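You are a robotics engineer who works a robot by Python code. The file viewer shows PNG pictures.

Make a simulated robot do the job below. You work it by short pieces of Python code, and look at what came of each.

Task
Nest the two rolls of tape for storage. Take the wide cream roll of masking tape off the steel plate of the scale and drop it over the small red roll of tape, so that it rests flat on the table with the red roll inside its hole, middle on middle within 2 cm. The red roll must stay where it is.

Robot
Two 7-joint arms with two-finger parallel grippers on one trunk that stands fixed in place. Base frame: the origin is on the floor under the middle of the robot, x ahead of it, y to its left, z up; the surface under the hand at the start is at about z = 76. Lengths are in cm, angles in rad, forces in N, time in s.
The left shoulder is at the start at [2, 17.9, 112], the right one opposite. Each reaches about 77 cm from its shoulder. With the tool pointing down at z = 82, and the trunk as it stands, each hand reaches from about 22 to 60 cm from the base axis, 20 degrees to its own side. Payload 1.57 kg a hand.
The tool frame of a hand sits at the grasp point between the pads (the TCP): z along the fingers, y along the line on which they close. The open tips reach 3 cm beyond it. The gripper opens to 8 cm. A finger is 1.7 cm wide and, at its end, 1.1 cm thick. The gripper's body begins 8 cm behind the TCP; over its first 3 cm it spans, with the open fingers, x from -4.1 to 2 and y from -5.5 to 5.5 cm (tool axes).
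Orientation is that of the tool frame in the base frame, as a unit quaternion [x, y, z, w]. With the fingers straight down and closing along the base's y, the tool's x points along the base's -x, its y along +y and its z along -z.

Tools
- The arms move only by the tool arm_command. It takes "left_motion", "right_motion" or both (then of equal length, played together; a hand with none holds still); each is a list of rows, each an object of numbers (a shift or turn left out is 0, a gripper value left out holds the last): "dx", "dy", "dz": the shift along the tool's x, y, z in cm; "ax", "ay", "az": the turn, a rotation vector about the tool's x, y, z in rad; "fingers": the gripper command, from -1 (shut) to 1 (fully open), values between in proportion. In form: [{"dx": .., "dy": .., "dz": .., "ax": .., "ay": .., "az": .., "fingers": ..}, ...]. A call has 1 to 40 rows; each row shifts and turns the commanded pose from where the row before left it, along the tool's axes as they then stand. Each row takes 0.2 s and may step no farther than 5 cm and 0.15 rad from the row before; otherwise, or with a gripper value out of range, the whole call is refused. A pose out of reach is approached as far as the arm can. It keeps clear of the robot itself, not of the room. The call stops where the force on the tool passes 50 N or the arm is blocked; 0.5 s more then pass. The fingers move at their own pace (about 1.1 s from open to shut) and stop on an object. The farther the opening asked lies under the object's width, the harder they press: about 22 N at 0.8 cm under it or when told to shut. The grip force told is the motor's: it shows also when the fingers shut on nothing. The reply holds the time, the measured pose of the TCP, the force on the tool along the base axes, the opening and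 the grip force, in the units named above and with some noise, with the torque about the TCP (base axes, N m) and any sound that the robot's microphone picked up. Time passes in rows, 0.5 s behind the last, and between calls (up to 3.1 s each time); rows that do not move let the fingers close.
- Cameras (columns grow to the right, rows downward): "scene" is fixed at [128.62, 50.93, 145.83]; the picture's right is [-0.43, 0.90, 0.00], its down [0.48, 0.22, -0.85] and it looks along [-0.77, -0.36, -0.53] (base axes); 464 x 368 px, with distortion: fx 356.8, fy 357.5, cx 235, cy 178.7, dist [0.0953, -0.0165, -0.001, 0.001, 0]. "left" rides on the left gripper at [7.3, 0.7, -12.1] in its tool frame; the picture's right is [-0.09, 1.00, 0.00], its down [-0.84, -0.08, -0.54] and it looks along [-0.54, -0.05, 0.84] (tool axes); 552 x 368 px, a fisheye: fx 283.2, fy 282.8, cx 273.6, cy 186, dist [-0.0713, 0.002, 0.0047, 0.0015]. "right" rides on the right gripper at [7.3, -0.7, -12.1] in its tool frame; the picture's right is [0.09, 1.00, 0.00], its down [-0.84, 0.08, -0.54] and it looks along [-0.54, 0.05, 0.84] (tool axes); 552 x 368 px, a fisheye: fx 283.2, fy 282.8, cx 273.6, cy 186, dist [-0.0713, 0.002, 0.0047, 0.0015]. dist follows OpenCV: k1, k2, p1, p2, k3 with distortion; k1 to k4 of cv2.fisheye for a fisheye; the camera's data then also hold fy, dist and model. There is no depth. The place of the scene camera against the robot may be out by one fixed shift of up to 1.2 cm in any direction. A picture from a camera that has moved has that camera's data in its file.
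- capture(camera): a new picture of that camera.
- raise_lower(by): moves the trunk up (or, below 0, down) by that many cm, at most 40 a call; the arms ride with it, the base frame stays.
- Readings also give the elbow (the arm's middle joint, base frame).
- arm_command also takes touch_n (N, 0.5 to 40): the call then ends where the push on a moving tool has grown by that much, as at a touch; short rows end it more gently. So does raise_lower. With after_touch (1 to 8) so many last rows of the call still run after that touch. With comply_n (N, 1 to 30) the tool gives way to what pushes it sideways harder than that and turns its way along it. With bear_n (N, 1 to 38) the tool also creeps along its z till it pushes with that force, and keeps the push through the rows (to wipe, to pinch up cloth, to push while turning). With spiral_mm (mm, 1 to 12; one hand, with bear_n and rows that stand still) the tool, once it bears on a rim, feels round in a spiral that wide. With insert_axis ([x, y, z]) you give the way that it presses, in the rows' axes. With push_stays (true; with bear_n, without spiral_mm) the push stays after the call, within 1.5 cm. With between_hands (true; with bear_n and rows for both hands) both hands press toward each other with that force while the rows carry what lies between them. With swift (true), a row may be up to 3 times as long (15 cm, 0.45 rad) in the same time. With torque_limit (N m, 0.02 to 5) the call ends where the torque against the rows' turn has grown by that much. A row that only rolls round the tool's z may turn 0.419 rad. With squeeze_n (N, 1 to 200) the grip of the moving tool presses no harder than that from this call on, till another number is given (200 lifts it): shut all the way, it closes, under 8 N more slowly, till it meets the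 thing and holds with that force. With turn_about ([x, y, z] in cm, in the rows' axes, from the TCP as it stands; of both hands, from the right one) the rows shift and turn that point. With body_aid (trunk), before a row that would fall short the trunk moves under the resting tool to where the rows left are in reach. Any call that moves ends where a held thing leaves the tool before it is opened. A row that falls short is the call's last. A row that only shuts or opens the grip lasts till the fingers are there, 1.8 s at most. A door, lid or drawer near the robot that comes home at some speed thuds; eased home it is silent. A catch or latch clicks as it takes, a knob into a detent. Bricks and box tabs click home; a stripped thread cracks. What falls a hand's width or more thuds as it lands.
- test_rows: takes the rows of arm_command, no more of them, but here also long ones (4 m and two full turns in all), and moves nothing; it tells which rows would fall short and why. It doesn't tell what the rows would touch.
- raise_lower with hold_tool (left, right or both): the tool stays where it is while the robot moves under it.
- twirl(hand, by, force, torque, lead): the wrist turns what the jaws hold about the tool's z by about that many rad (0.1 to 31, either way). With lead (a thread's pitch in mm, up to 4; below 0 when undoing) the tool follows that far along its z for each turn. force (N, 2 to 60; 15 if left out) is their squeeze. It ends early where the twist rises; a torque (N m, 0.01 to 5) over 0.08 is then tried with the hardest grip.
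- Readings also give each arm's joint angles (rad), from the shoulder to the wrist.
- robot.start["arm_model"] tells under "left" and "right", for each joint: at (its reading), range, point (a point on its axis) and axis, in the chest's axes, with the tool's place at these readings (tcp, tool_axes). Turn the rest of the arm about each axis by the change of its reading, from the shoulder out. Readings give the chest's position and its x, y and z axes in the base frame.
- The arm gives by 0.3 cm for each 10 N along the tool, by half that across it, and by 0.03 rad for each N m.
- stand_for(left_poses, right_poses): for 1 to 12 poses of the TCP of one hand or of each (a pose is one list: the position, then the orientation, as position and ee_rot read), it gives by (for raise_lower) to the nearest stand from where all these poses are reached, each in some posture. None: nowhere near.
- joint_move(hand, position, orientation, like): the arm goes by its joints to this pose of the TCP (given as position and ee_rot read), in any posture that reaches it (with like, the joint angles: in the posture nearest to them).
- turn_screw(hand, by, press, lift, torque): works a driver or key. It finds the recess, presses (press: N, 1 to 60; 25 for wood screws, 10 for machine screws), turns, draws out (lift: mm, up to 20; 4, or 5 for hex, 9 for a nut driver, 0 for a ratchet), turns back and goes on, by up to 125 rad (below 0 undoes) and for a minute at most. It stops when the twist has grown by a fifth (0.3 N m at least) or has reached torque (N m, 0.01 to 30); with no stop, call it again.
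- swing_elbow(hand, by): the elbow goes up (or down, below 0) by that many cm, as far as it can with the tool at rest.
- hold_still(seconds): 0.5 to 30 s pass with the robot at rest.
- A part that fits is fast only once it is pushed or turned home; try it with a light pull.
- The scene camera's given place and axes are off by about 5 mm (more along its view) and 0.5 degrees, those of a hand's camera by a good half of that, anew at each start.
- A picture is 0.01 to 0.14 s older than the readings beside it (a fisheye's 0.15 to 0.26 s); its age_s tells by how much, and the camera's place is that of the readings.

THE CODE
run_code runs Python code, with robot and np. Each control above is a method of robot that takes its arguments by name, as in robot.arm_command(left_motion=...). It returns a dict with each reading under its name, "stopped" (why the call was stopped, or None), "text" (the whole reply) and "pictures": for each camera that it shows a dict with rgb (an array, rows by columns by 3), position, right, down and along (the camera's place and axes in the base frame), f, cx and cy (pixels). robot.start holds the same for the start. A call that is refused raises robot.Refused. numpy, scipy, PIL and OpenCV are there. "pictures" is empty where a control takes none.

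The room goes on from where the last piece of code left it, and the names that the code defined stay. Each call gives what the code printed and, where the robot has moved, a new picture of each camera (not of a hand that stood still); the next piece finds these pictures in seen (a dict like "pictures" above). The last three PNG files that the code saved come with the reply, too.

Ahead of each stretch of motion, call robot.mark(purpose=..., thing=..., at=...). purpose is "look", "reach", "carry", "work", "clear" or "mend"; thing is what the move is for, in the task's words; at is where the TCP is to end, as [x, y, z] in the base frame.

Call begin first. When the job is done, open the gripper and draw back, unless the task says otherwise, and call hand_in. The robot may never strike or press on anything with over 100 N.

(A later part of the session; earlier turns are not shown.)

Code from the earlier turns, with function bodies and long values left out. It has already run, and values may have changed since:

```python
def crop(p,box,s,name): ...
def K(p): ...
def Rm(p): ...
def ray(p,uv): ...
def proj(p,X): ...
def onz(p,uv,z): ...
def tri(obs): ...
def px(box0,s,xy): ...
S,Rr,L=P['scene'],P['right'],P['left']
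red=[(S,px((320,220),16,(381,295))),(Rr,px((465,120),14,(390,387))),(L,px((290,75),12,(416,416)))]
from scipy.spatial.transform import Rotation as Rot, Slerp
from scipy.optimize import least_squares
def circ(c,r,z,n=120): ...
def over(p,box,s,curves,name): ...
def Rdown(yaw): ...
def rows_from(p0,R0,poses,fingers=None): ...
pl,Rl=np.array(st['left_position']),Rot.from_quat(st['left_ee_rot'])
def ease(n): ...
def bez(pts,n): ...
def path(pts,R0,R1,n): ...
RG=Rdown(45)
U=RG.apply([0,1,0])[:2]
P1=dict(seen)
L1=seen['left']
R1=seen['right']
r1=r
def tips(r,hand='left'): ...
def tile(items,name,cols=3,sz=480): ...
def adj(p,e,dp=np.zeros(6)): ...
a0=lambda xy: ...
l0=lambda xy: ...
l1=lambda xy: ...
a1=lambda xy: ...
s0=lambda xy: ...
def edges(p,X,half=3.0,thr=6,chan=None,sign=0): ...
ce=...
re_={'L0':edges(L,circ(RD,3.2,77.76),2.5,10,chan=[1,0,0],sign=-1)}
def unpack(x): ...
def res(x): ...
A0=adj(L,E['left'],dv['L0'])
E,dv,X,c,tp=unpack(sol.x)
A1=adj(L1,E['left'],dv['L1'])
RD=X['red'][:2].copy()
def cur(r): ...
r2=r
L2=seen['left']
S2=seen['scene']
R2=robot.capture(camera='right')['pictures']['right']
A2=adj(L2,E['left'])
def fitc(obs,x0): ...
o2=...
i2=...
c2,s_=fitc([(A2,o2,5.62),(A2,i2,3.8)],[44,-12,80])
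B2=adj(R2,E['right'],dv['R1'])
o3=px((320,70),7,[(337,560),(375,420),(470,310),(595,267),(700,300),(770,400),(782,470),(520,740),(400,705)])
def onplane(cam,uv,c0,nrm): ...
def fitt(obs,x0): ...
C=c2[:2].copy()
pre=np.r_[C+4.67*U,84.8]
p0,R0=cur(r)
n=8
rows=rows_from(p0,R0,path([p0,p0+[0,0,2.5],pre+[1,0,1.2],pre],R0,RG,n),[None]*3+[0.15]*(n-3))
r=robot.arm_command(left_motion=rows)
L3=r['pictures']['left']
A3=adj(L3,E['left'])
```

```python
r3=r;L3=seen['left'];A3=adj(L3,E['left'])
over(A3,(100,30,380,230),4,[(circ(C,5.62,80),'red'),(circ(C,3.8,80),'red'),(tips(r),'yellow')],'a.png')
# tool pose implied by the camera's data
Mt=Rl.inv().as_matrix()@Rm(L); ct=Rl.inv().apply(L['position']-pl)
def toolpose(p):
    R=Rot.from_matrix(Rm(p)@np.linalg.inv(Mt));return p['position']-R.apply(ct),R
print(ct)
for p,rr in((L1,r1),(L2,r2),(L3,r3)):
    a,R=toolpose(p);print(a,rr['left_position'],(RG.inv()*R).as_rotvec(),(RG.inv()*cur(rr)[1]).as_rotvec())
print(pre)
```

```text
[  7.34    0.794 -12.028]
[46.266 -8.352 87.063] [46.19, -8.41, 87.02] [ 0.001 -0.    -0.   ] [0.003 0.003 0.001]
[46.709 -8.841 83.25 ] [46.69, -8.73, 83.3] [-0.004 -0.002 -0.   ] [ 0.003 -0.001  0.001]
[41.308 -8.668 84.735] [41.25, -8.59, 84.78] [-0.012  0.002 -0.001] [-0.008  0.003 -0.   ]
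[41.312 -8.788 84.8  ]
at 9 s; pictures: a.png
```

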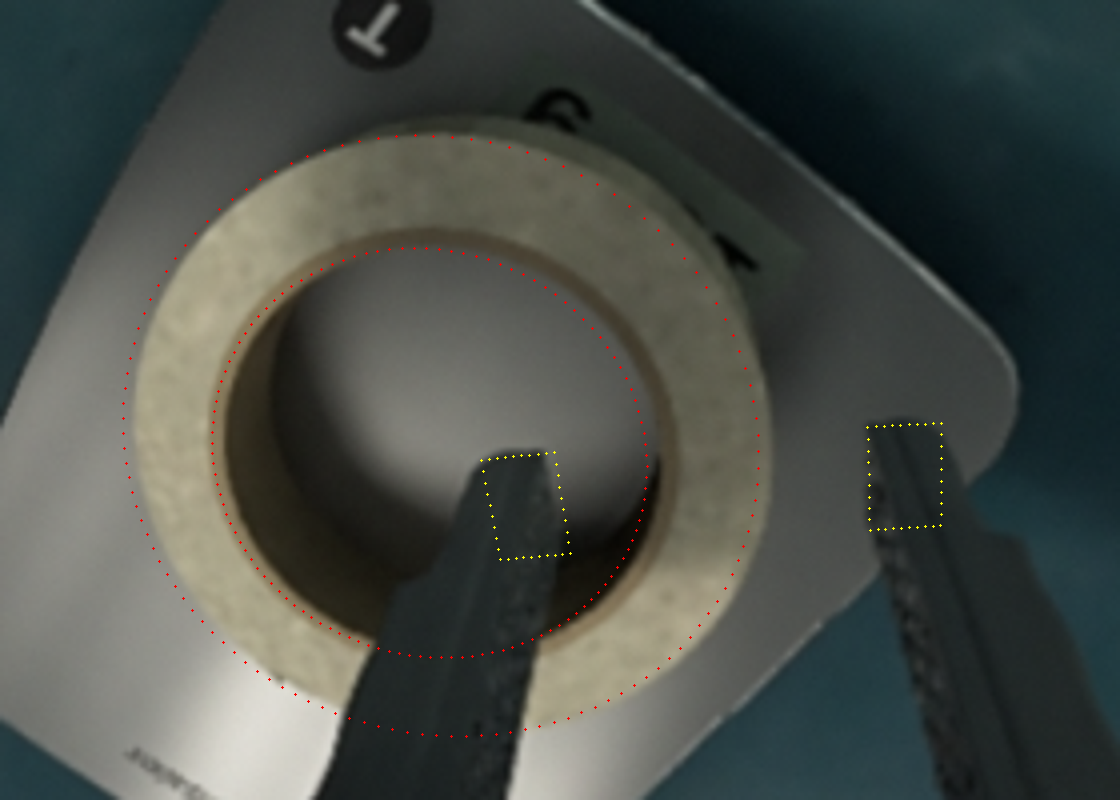

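```python
o3=px((100,30),4,[(134,420),(155,305),(230,203),(330,150),(430,134),(600,178),(710,275),(772,450),(745,580),(660,680),(540,724),(330,708),(190,595)])
c3,s_=fitc([(A3,o3,5.62)],[44,-12,80]);print(c3,s_)
p0,R0=toolpose(L3);R0=cur(r)[1]
g=np.r_[c3[:2]+4.67*U,81.95];print(g-p0)
rows=rows_from(p0,R0,path([p0,g],R0,RG,5))
robot.mark(purpose='reach',thing='cream roll of masking tape',at=[float(v) for v in g])
r=robot.arm_command(left_motion=rows,touch_n=5);print(r['stopped'],r['left_position'],r['left_wrist_force'])
if not r['stopped'] and abs(r['left_position'][2]-g[2])<.3:
    r=robot.arm_command(left_motion=[dict(fingers=-1)])
print(r['text'])
```

```text
[ 44.457 -11.943  80.048] 0.04815470085202285
[-0.153  0.027 -2.785]
None [41.12, -8.87, 81.85] [-0.2, -0.2, -0.3]
t: 11.3
left_position: [41.15, -8.82, 81.92]
left_ee_rot: [-0.382, 0.924, -0.001, 0.001]
left_wrist_force: [-0.8, 0.5, 0.3]
left_mean force: [0.07, 0.21, 0.12]
left_torque: [-0.01, -0.03, -0.03]
left_grip_width: 1.53
left_grasp_force: 21.9
left_joint angles: [1.442, 0.023, -1.712, 1.288, 1.482, -1.396, 2.068]
left_elbow: [30.93, 15.75, 107.91]
right_position: [38.08, -32.04, 104.09]
right_ee_rot: [0.0, 1.0, 0.0, 0.0]
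right_wrist_force: [0.3, -0.2, -0.2]
right_mean force: [-0.02, 0.17, 0.12]
right_torque: [-0.03, -0.02, 0.02]
right_grip_width: 7.99
right_grasp_force: 0.1
right_joint angles: [1.869, 1.171, -1.51, 1.723, -1.398, 1.885, -2.559]
right_elbow: [15.09, -43.7, 116.45]
left joints allow a turn about the tool's z of: [5.061, -0.873]
trunk travel left (down, up): [-17.5, 39.5]
chest position: [-0.06, -0.05, 111.89]
chest axes: [[1.0, 0.0, 0.0], [0.0, 1.0, 0.0], [0.0, 0.0, 1.0]]
stops so far: 1, the hardest at 80 N
at 11 s; pictures: scene, left
```

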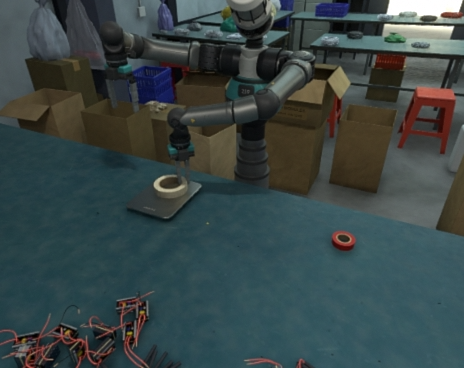

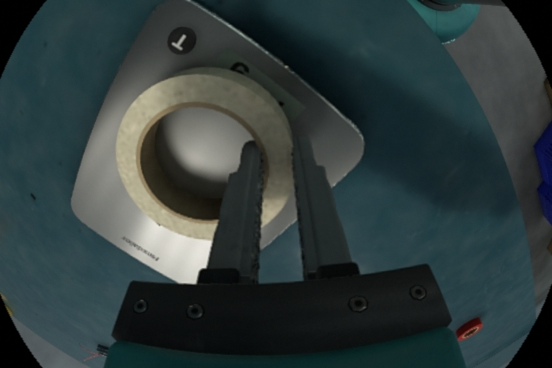

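```python
r4=r;L4=seen['left'];A4=adj(L4,E['left'])
cmd=g.copy()
up=cmd+[0,1.5,5]
rows=rows_from(cmd,RG,path([cmd,cmd+[0,0,3.5],up],RG,RG,6))
robot.mark(purpose='carry',thing='cream roll of masking tape',at=[float(v) for v in up])
r=robot.arm_command(left_motion=rows);cmd=up;print(r['text'])
```

```text
t: 12.9
left_position: [41.15, -7.21, 86.95]
left_ee_rot: [-0.382, 0.924, 0.0, 0.001]
left_wrist_force: [-0.4, -0.1, -0.8]
left_torque: [0.03, 0.05, -0.01]
left_grip_width: 1.53
left_grasp_force: 22.1
left_joint angles: [1.522, 0.093, -1.646, 1.391, 1.534, -1.484, 2.086]
left_elbow: [31.19, 17.66, 110.55]
right_position: [38.09, -32.04, 104.08]
right_ee_rot: [0.0, 1.0, 0.0, 0.0]
right_wrist_force: [0.0, -0.5, 0.5]
right_torque: [0.01, 0.01, 0.0]
right_grip_width: 7.99
right_grasp_force: 0.0
right_joint angles: [1.869, 1.169, -1.51, 1.723, -1.398, 1.885, -2.559]
right_elbow: [15.09, -43.7, 116.45]
left joints allow a turn about the tool's z of: [5.061, -0.873]
trunk travel left (down, up): [-17.5, 39.5]
chest position: [-0.06, -0.05, 111.89]
chest axes: [[1.0, 0.0, 0.0], [0.0, 1.0, 0.0], [0.0, 0.0, 1.0]]
stops so far: 1, the hardest at 80 N
at 13 s; pictures: scene, left
```

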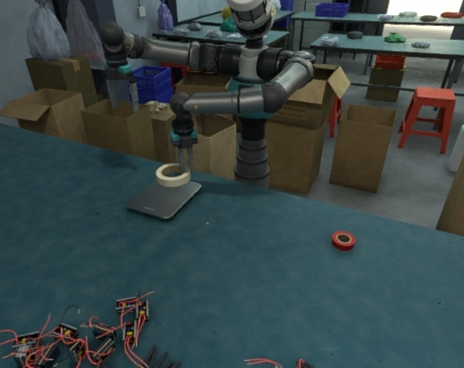

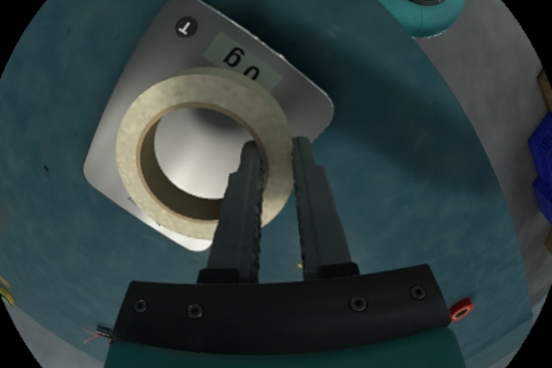

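```python
r5=r;L5=seen['left'];A5=adj(L5,E['left'])
print('red in scene',onz(adj(seen['scene'],E['scene']),red[0][1],77.78))
h=np.r_[RD+4.67*U,85.0]
n=22
rows=rows_from(cmd,RG,path([cmd,[41.5,20,89],np.r_[h[:2],88],h],RG,RG,n))
t=robot.test_rows(left_motion=rows+[dict(dz=4)]);print(t['text'])
if t['text'].startswith('every row'):
    robot.mark(purpose='carry',thing='cream roll of masking tape',at=[float(v) for v in h])
    r=robot.arm_command(left_motion=rows);cmd=h;print(h,r['text'])
```

```text
red in scene [[45.311 46.627 77.78 ]]
every row is in reach
[42.002 49.949 85.   ] t: 17.7
left_position: [42.06, 49.81, 84.95]
left_ee_rot: [-0.382, 0.924, -0.001, 0.001]
left_wrist_force: [-0.4, -0.9, -0.7]
left_torque: [0.0, 0.03, 0.0]
left_grip_width: 1.53
left_grasp_force: 21.8
left_joint angles: [1.475, 1.161, -1.667, 1.031, 1.632, -1.391, 0.651]
left_elbow: [16.17, 43.56, 110.63]
right_position: [38.09, -32.03, 104.09]
right_ee_rot: [0.0, 1.0, 0.0, 0.0]
right_wrist_force: [0.1, 0.0, 0.5]
right_torque: [0.0, -0.01, 0.01]
right_grip_width: 7.99
right_grasp_force: 0.0
right_joint angles: [1.866, 1.171, -1.508, 1.724, -1.4, 1.881, -2.559]
right_elbow: [15.25, -43.85, 116.33]
left joints allow a turn about the tool's z of: [3.665, -2.269]
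trunk travel left (down, up): [-17.5, 39.5]
chest position: [0.06, 0.03, 112.15]
chest axes: [[1.0, 0.0, 0.0], [0.0, 1.0, 0.0], [0.0, 0.0, 1.0]]
stops so far: 1, the hardest at 80 N
at 18 s; pictures: scene, left
```

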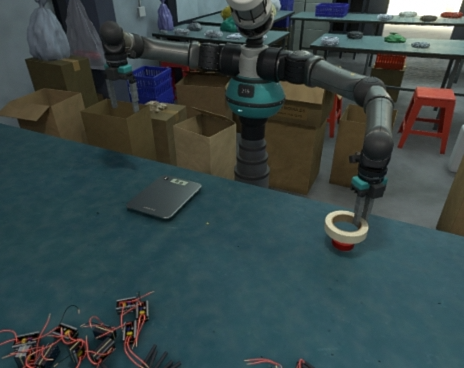

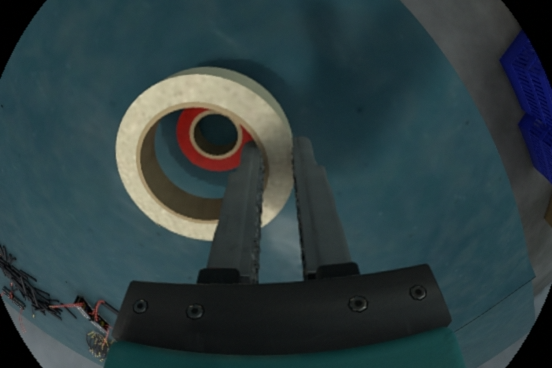

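```python
r6=r;L6=seen['left'];A6=adj(L6,E['left']);S6=adj(seen['scene'],E['scene'])
p6,R6=toolpose(L6);print(p6)
zc=80.0+(p6[2]-81.92)
cc=np.r_[p6[:2]-4.67*U,zc]
for it in range(2):
    eo=edges(A6,circ(cc,5.62,cc[2]),3,14,sign=-1)
    cc,s_=fitc([(A6,eo,5.62)],cc)
print('cream',cc,s_,len(eo),fitt([(A6,eo,5.62,0)],np.r_[cc,0,0]))
er=edges(A6,circ(RD,3.17,77.78),4,14,chan=[1,0,0],sign=-1);er=er[(er[:,0]<232)&(er[:,1]>118)]
for z in(77.5,77.78,78.1):
    Q=onz(A6,er,z)[:,:2];s=least_squares(lambda x:np.linalg.norm(Q-x[:2],axis=1)-x[2],np.r_[RD,3.17],loss='soft_l1',f_scale=.03);print(z,s.x,len(er))
over(A6,(105,55,325,250),5,[(circ(cc,5.62,cc[2]),'blue'),(circ(cc,3.8,cc[2]),'blue'),(circ(cc,3.8,cc[2]-2.45),'cyan'),(circ(RD,3.17,77.78),'yellow'),(circ(RD,2.1,77.78),'green'),(circ(RD,1.72,75.95),'white')],'a.png')
over(S6,(310,195,385,265),12,[(circ(cc,5.62,cc[2]),'blue'),(circ(cc,5.62,cc[2]-2.45),'cyan'),(circ(RD,3.17,77.78),'yellow'),(circ(RD,3.17,75.95),'white')],'b.png')
```

```text
[42.194 49.974 84.996]
cream [45.528 46.783 83.13 ] 0.036117202354002224 96 (array([45.528, 46.782, 83.138,  0.002, -0.   ]), np.float64(0.036170546779683614))
77.5 [45.691 46.854  3.142] 44
77.78 [45.563 46.829  3.097] 44
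78.1 [45.416 46.801  3.045] 44
at 18 s; pictures: a.png, b.png
```

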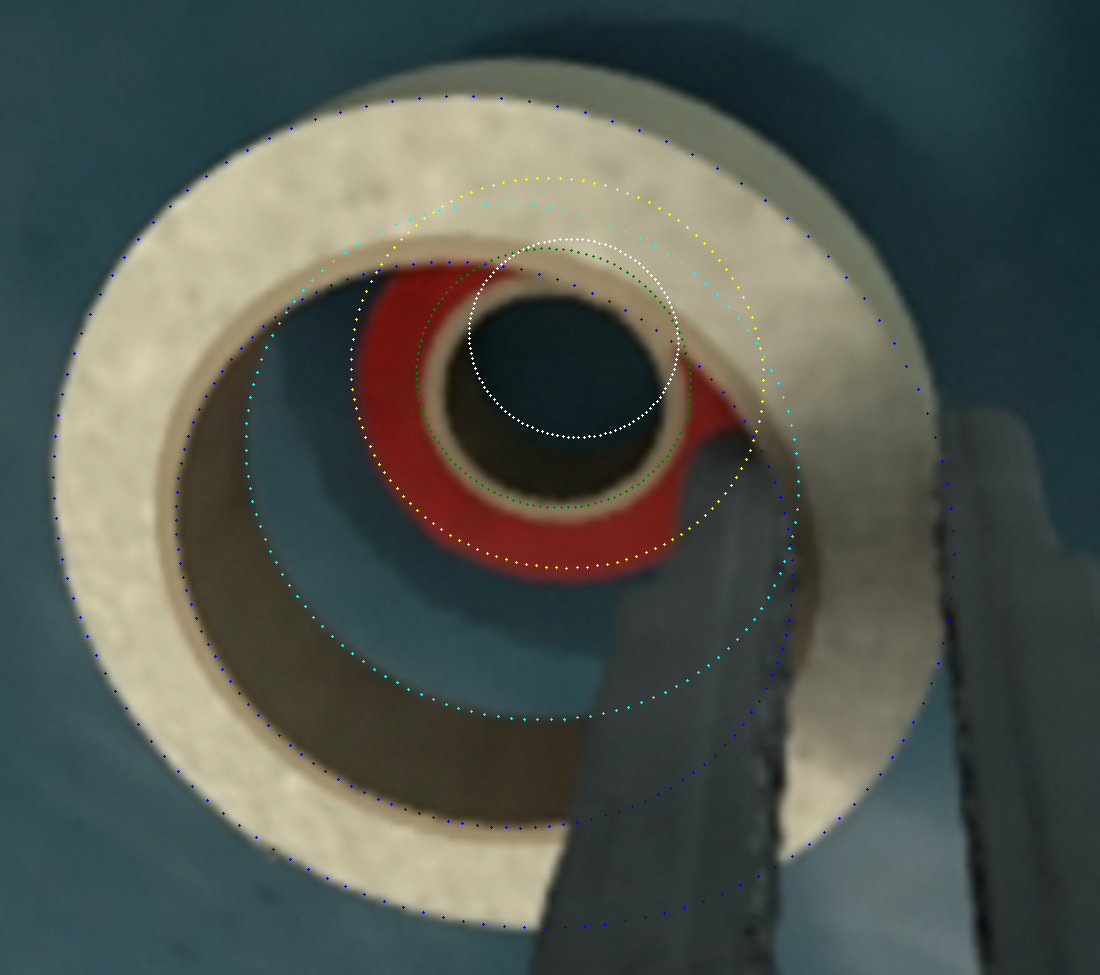

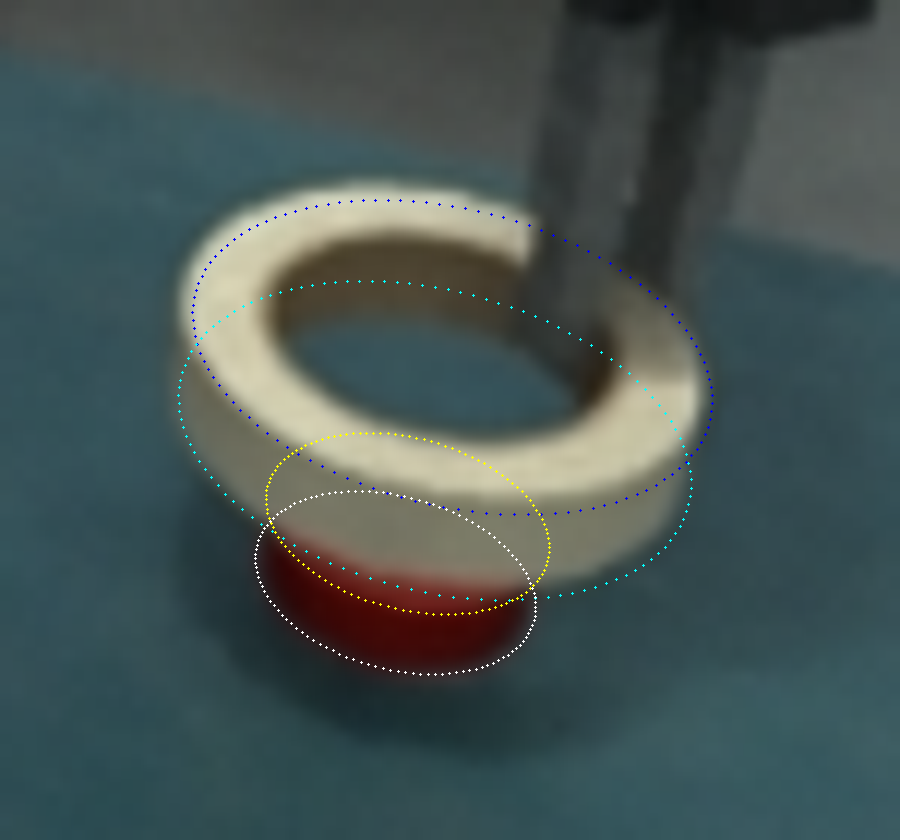

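```python
def fit2(cam,uv,z,x0):
    Q=onz(cam,uv,z)[:,:2];s=least_squares(lambda x:np.linalg.norm(Q-x[:2],axis=1)-x[2],x0,loss='soft_l1',f_scale=.04);return s.x
for Sx in (S,P1['scene'],S2):
    Sa=adj(Sx,E['scene'])
    e1=edges(Sa,circ(RD,3.17,77.78),1.8,8,chan=[1,0,0],sign=-1); e2=edges(Sa,circ(RD,1.72,77.78),1.5,8,chan=[1,0,0],sign=1)
    print('scene red',fit2(Sa,e1,77.78,np.r_[RD,3]),fit2(Sa,e2,77.78,np.r_[RD,1.7]))
sr=np.r_[fit2(Sa,e2,77.78,np.r_[RD,1.7])[:2],77.78]
c_s=onz(S6,px((310,195),12,(440,338)),83.13)[0]
e1=edges(S6,circ(c_s,5.62,83.13),2,8,sign=-1);e2=edges(S6,circ(c_s,3.9,83.13),2,8,sign=1)
f1,f2=fit2(S6,e1,83.13,np.r_[c_s[:2],5.6]),fit2(S6,e2,83.13,np.r_[c_s[:2],3.8]);print('scene cream',c_s,f1,f2)
hr=np.array([45.563,46.829])
e3=edges(A6,circ(hr,1.72,77.78),3,10,chan=[1,0,0],sign=1);e0=edges(A0,circ(RD,1.72,77.78),2,10,chan=[1,0,0],sign=1)
A0=adj(L,E['left'],dv['L0'])
for z in (77.3,77.5,77.78):print(z,'core now',fit2(A6,e3,z,np.r_[hr,1.7]),'start',fit2(A0,e0,z,np.r_[hr,1.7]),fit2(A0,re_['L0'],z,np.r_[hr,3]))
ur=proj(S6,sr)[0];uc=proj(S6,np.r_[(f1[:2]+f2[:2])/2,83.13])[0];uh=proj(A6,np.r_[fit2(A6,e3,77.78,np.r_[hr,1.7])[:2],77.78])[0]
f=lambda x:np.r_[(proj(S6,x[:3]+x[3:])[0]-ur)/.3,(proj(S6,cc+x[3:])[0]-uc)/.3,(proj(A6,x[:3])[0]-uh)/1.0,x[3:]/.6]
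s=least_squares(f,np.r_[hr,77.7,0,0,0]);print(s.x,f(s.x),'red - cream',s.x[:3]-cc);redh=s.x[:3]
```

```text
scene red [45.255 46.607  3.175] [45.296 46.616  1.582]
scene red [45.238 46.608  3.177] [45.299 46.617  1.58 ]
scene red [45.241 46.605  3.178] [45.298 46.615  1.582]
scene cream [45.182 46.54  83.13 ] [45.11  46.472  5.615] [45.101 46.505  3.851]
77.3 core now [45.761 46.882  1.747] start [45.504 46.757  1.699] [45.504 46.751  3.176]
77.5 core now [45.669 46.865  1.73 ] start [45.44  46.725  1.691] [45.441 46.719  3.161]
77.78 core now [45.541 46.84   1.705] start [45.351 46.68   1.68 ] [45.352 46.673  3.139]
[45.582 46.864 77.687 -0.141 -0.258  0.207] [-0.214 -0.031  0.247  0.099  0.179  0.11  -0.235 -0.43   0.345] red - cream [ 0.054  0.081 -5.444]
at 18 s; pictures: none, as the robot has not moved
```

```python
low=cmd+[0.05,0.08,-3.85]
rows=rows_from(cmd,RG,path([cmd,low],RG,RG,10))
robot.mark(purpose='carry',thing='cream roll of masking tape',at=[float(v) for v in low])
r=robot.arm_command(left_motion=rows,touch_n=2.5);print(low,r['text'])
cmd=cur(r)[0] if r['stopped'] else low
```

```text
[42.052 50.029 81.15 ] t: 20.1
left_position: [42.03, 49.93, 81.11]
left_ee_rot: [-0.382, 0.924, -0.001, 0.001]
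left_wrist_force: [0.0, 0.5, -0.6]
left_torque: [0.06, 0.0, -0.03]
left_grip_width: 1.53
left_grasp_force: 21.7
left_joint angles: [1.379, 1.126, -1.663, 0.976, 1.653, -1.3, 0.627]
left_elbow: [16.75, 43.08, 109.23]
right_position: [38.09, -32.03, 104.09]
right_ee_rot: [0.0, 1.0, 0.0, 0.0]
right_wrist_force: [0.5, 0.5, -0.1]
right_torque: [0.02, 0.02, 0.02]
right_grip_width: 7.99
right_grasp_force: 0.2
right_joint angles: [1.866, 1.171, -1.508, 1.724, -1.4, 1.881, -2.559]
right_elbow: [15.25, -43.85, 116.33]
left joints allow a turn about the tool's z of: [3.491, -2.269]
trunk travel left (down, up): [-17.5, 39.5]
chest position: [0.06, 0.02, 112.15]
chest axes: [[1.0, 0.0, 0.0], [0.0, 1.0, 0.0], [0.0, 0.0, 1.0]]
stops so far: 1, the hardest at 80 N
at 20 s; pictures: scene, left
```

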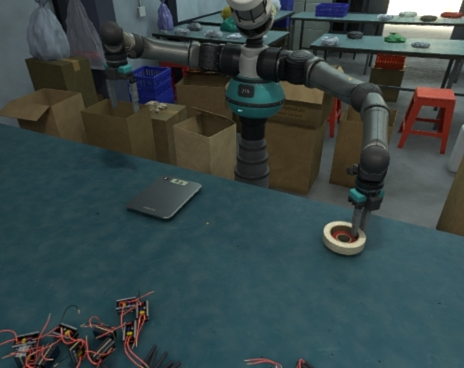

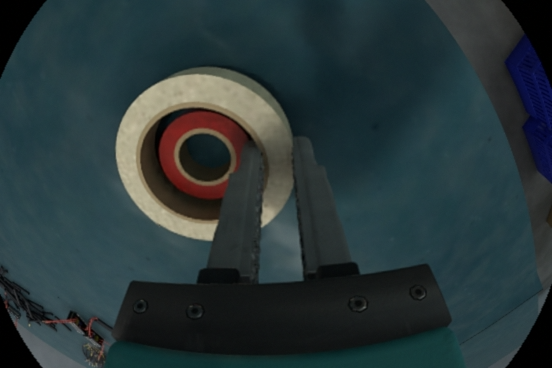

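```python
r7=r;L7=seen['left'];A7=adj(L7,E['left']);S7=adj(seen['scene'],E['scene'])
c7=cc+(L7['position']-L6['position'])
for it in range(2):
    eo=edges(A7,circ(c7,5.62,c7[2]),3,14,sign=-1);c7,s_=fitc([(A7,eo,5.62)],c7)
rr=redh.copy()
for it in range(2):
    er=edges(A7,circ(rr,3.15,rr[2]),4,8,chan=[1,-1,0],sign=-1);er=er[(er[:,0]<220)|(er[:,1]<135)];rr,s2=fitc([(A7,er,3.15)],rr)
print(c7,rr,rr-c7,s_,s2)
e3=edges(A7,circ(rr,1.72,rr[2]),3,10,chan=[1,0,0],sign=1)
u7=proj(A7,np.r_[fit2(A7,e3,rr[2],np.r_[rr[:2],1.7])[:2],rr[2]])[0]
print(tri([(A6,uh),(A7,u7)]))
over(A7,(105,55,325,250),5,[(circ(c7,3.8,c7[2]),'blue'),(circ(c7,3.8,rr[2]),'cyan'),(circ(rr,3.15,rr[2]),'yellow')],'a.png')
over(S7,(310,195,385,265),12,[(circ(sr,1.9,77.78),'yellow')],'b.png')
```

```text
[45.561 46.634 79.231] [45.681 46.69  77.513] [ 0.12   0.056 -1.718] 0.035381861170075544 0.011093519099578559
(array([45.749, 46.8  , 77.361]), [array([-0.9, -0.4]), array([1.1, 0.5])])
at 20 s; pictures: a.png, b.png
```

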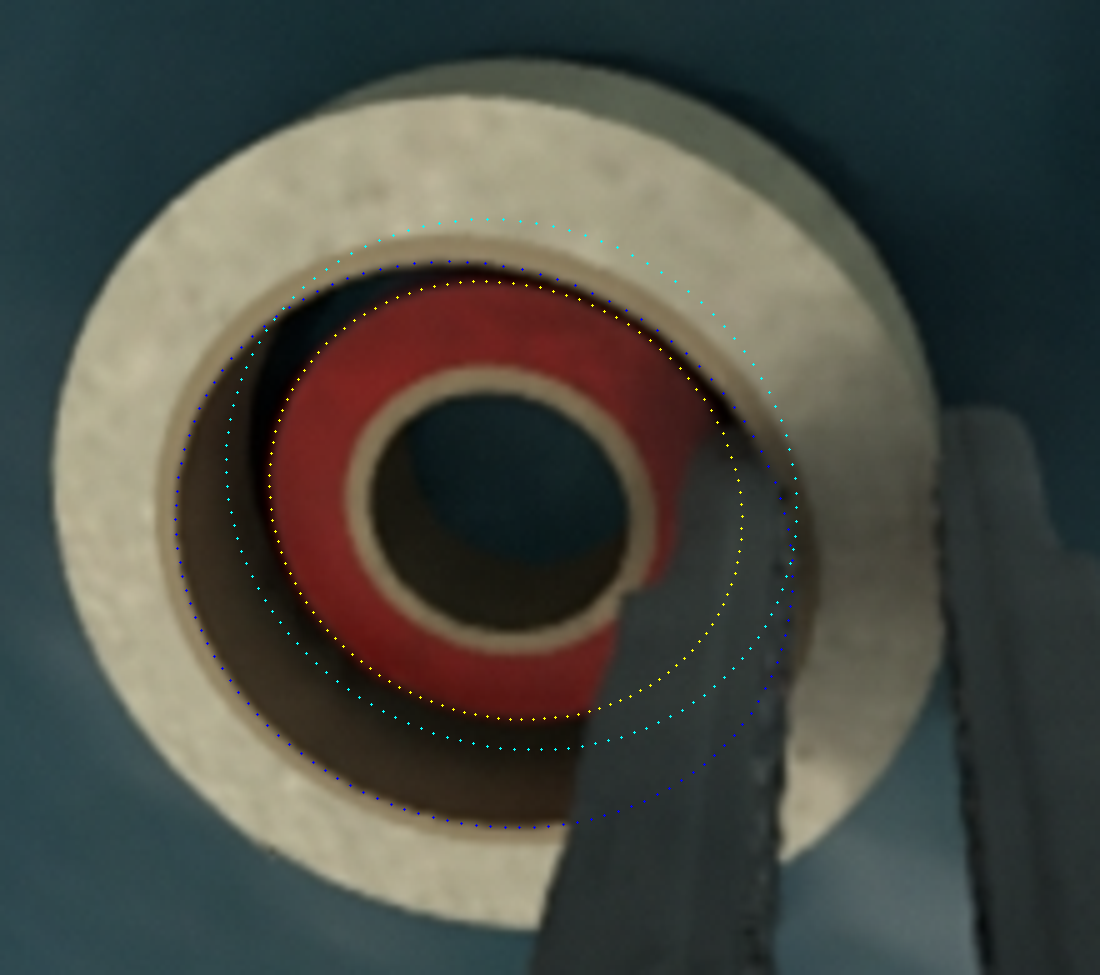

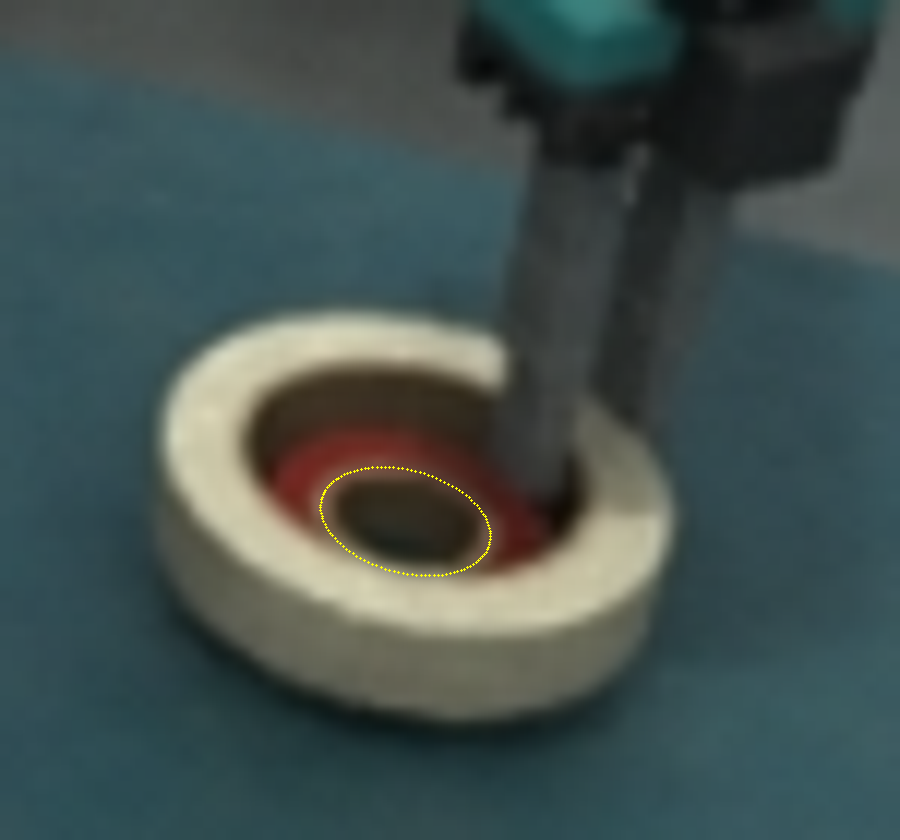

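```python
end=cmd+[-2,0,13]
n=10
rows=[dict(fingers=-0.1)]+rows_from(cmd,RG,path([cmd,cmd+[0,0,7],end],RG,RG,n),[None]*3+[1]*(n-3))
robot.mark(purpose='clear',thing='cream roll of masking tape',at=[float(v) for v in end])
r=robot.arm_command(left_motion=rows);cmd=end;print(r['text'])
```

```text
t: 23.1
left_position: [39.97, 49.81, 94.11]
left_ee_rot: [-0.382, 0.924, -0.001, 0.002]
left_wrist_force: [-1.2, 0.4, 0.1]
left_torque: [-0.02, 0.02, -0.01]
left_grip_width: 7.99
left_grasp_force: 0.0
left_joint angles: [1.686, 1.265, -1.628, 1.187, 1.581, -1.628, 0.703]
left_elbow: [13.2, 44.54, 113.53]
right_position: [38.07, -32.03, 104.09]
right_ee_rot: [0.0, 1.0, 0.0, 0.0]
right_wrist_force: [-0.8, 0.3, -0.4]
right_torque: [0.03, 0.01, -0.01]
right_grip_width: 7.99
right_grasp_force: 0.0
right_joint angles: [1.864, 1.173, -1.51, 1.726, -1.401, 1.88, -2.559]
right_elbow: [15.13, -43.35, 116.51]
left joints allow a turn about the tool's z of: [3.665, -2.269]
trunk travel left (down, up): [-17.5, 39.5]
chest position: [0.05, 0.03, 112.2]
chest axes: [[1.0, 0.0, 0.0001], [0.0, 1.0, 0.0], [-0.0001, 0.0, 1.0]]
stops so far: 1, the hardest at 80 N
at 23 s; pictures: scene, left
```

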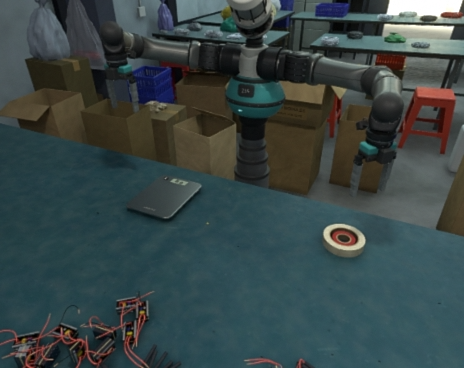

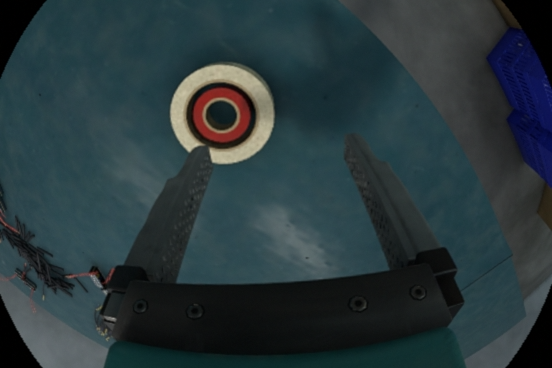

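```python
A8=adj(seen['left'],E['left']);S8=adj(seen['scene'],E['scene'])
c8=np.r_[onz(A8,(221.5,114.5),78.3)[0]];r8=onz(A8,(221,115),77.6)[0]
for it in range(3):
    eo=edges(A8,circ(c8,5.62,c8[2]),3,14,sign=-1);c8,_=fitc([(A8,eo,5.62)],c8)
    er=edges(A8,circ(r8,3.15,r8[2]),3,8,chan=[1,-1,0],sign=-1);r8,_=fitc([(A8,er,3.15)],r8)
print('cream',c8,'red',r8,'offset',c8-r8,'tilt',fitt([(A8,eo,5.62,0)],np.r_[c8,0,0]))
e2=edges(S8,circ(RD,1.72,77.78),1.5,8,chan=[1,0,0],sign=1);print('red then/now',sr,fit2(S8,e2,77.78,np.r_[RD,1.7]))
over(S8,(310,205,385,275),12,[(circ(sr,1.9,77.78),'yellow'),(circ(sr,5.62,78.4),'blue'),(circ(sr,5.62,75.95),'cyan')],'a.png')
R8=robot.capture(camera='right')['pictures']['right']
tile([(R1,(315,70),150),(R8,(315,70),150),(seen['left'],(156,50),130)],'b.png',3,400)
```

```text
cream [45.371 46.736 78.386] red [45.51  46.766 77.628] offset [-0.139 -0.031  0.758] tilt (array([45.373, 46.735, 78.38 , -0.001, -0.001]), np.float64(0.031212819015926502))
red then/now [45.298 46.615 77.78 ] [45.295 46.614  1.58 ]
at 23 s; pictures: a.png, b.png
```

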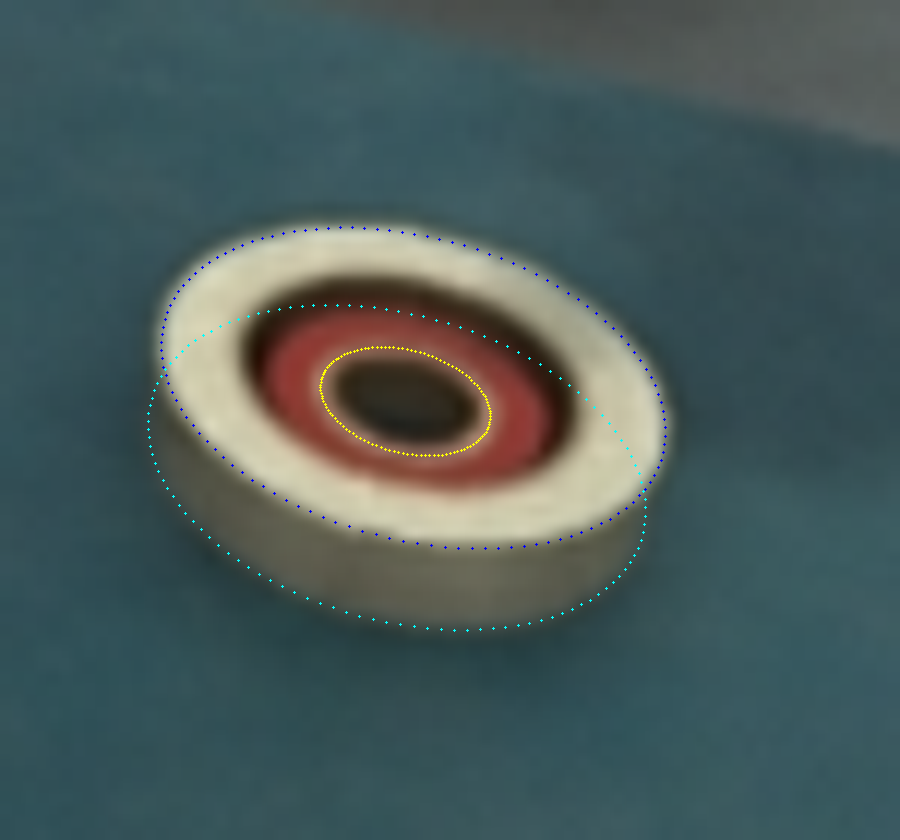

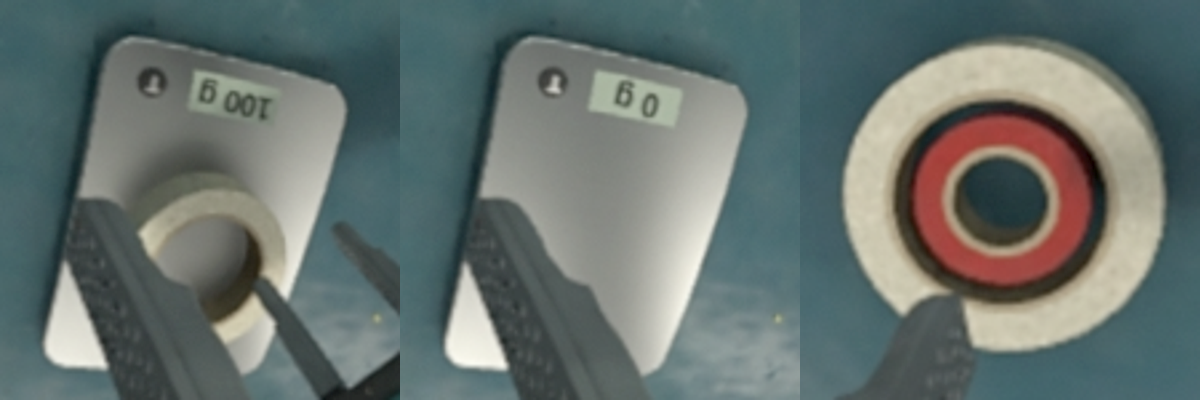

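Request:
hand_in()

```text
Handed in.
```

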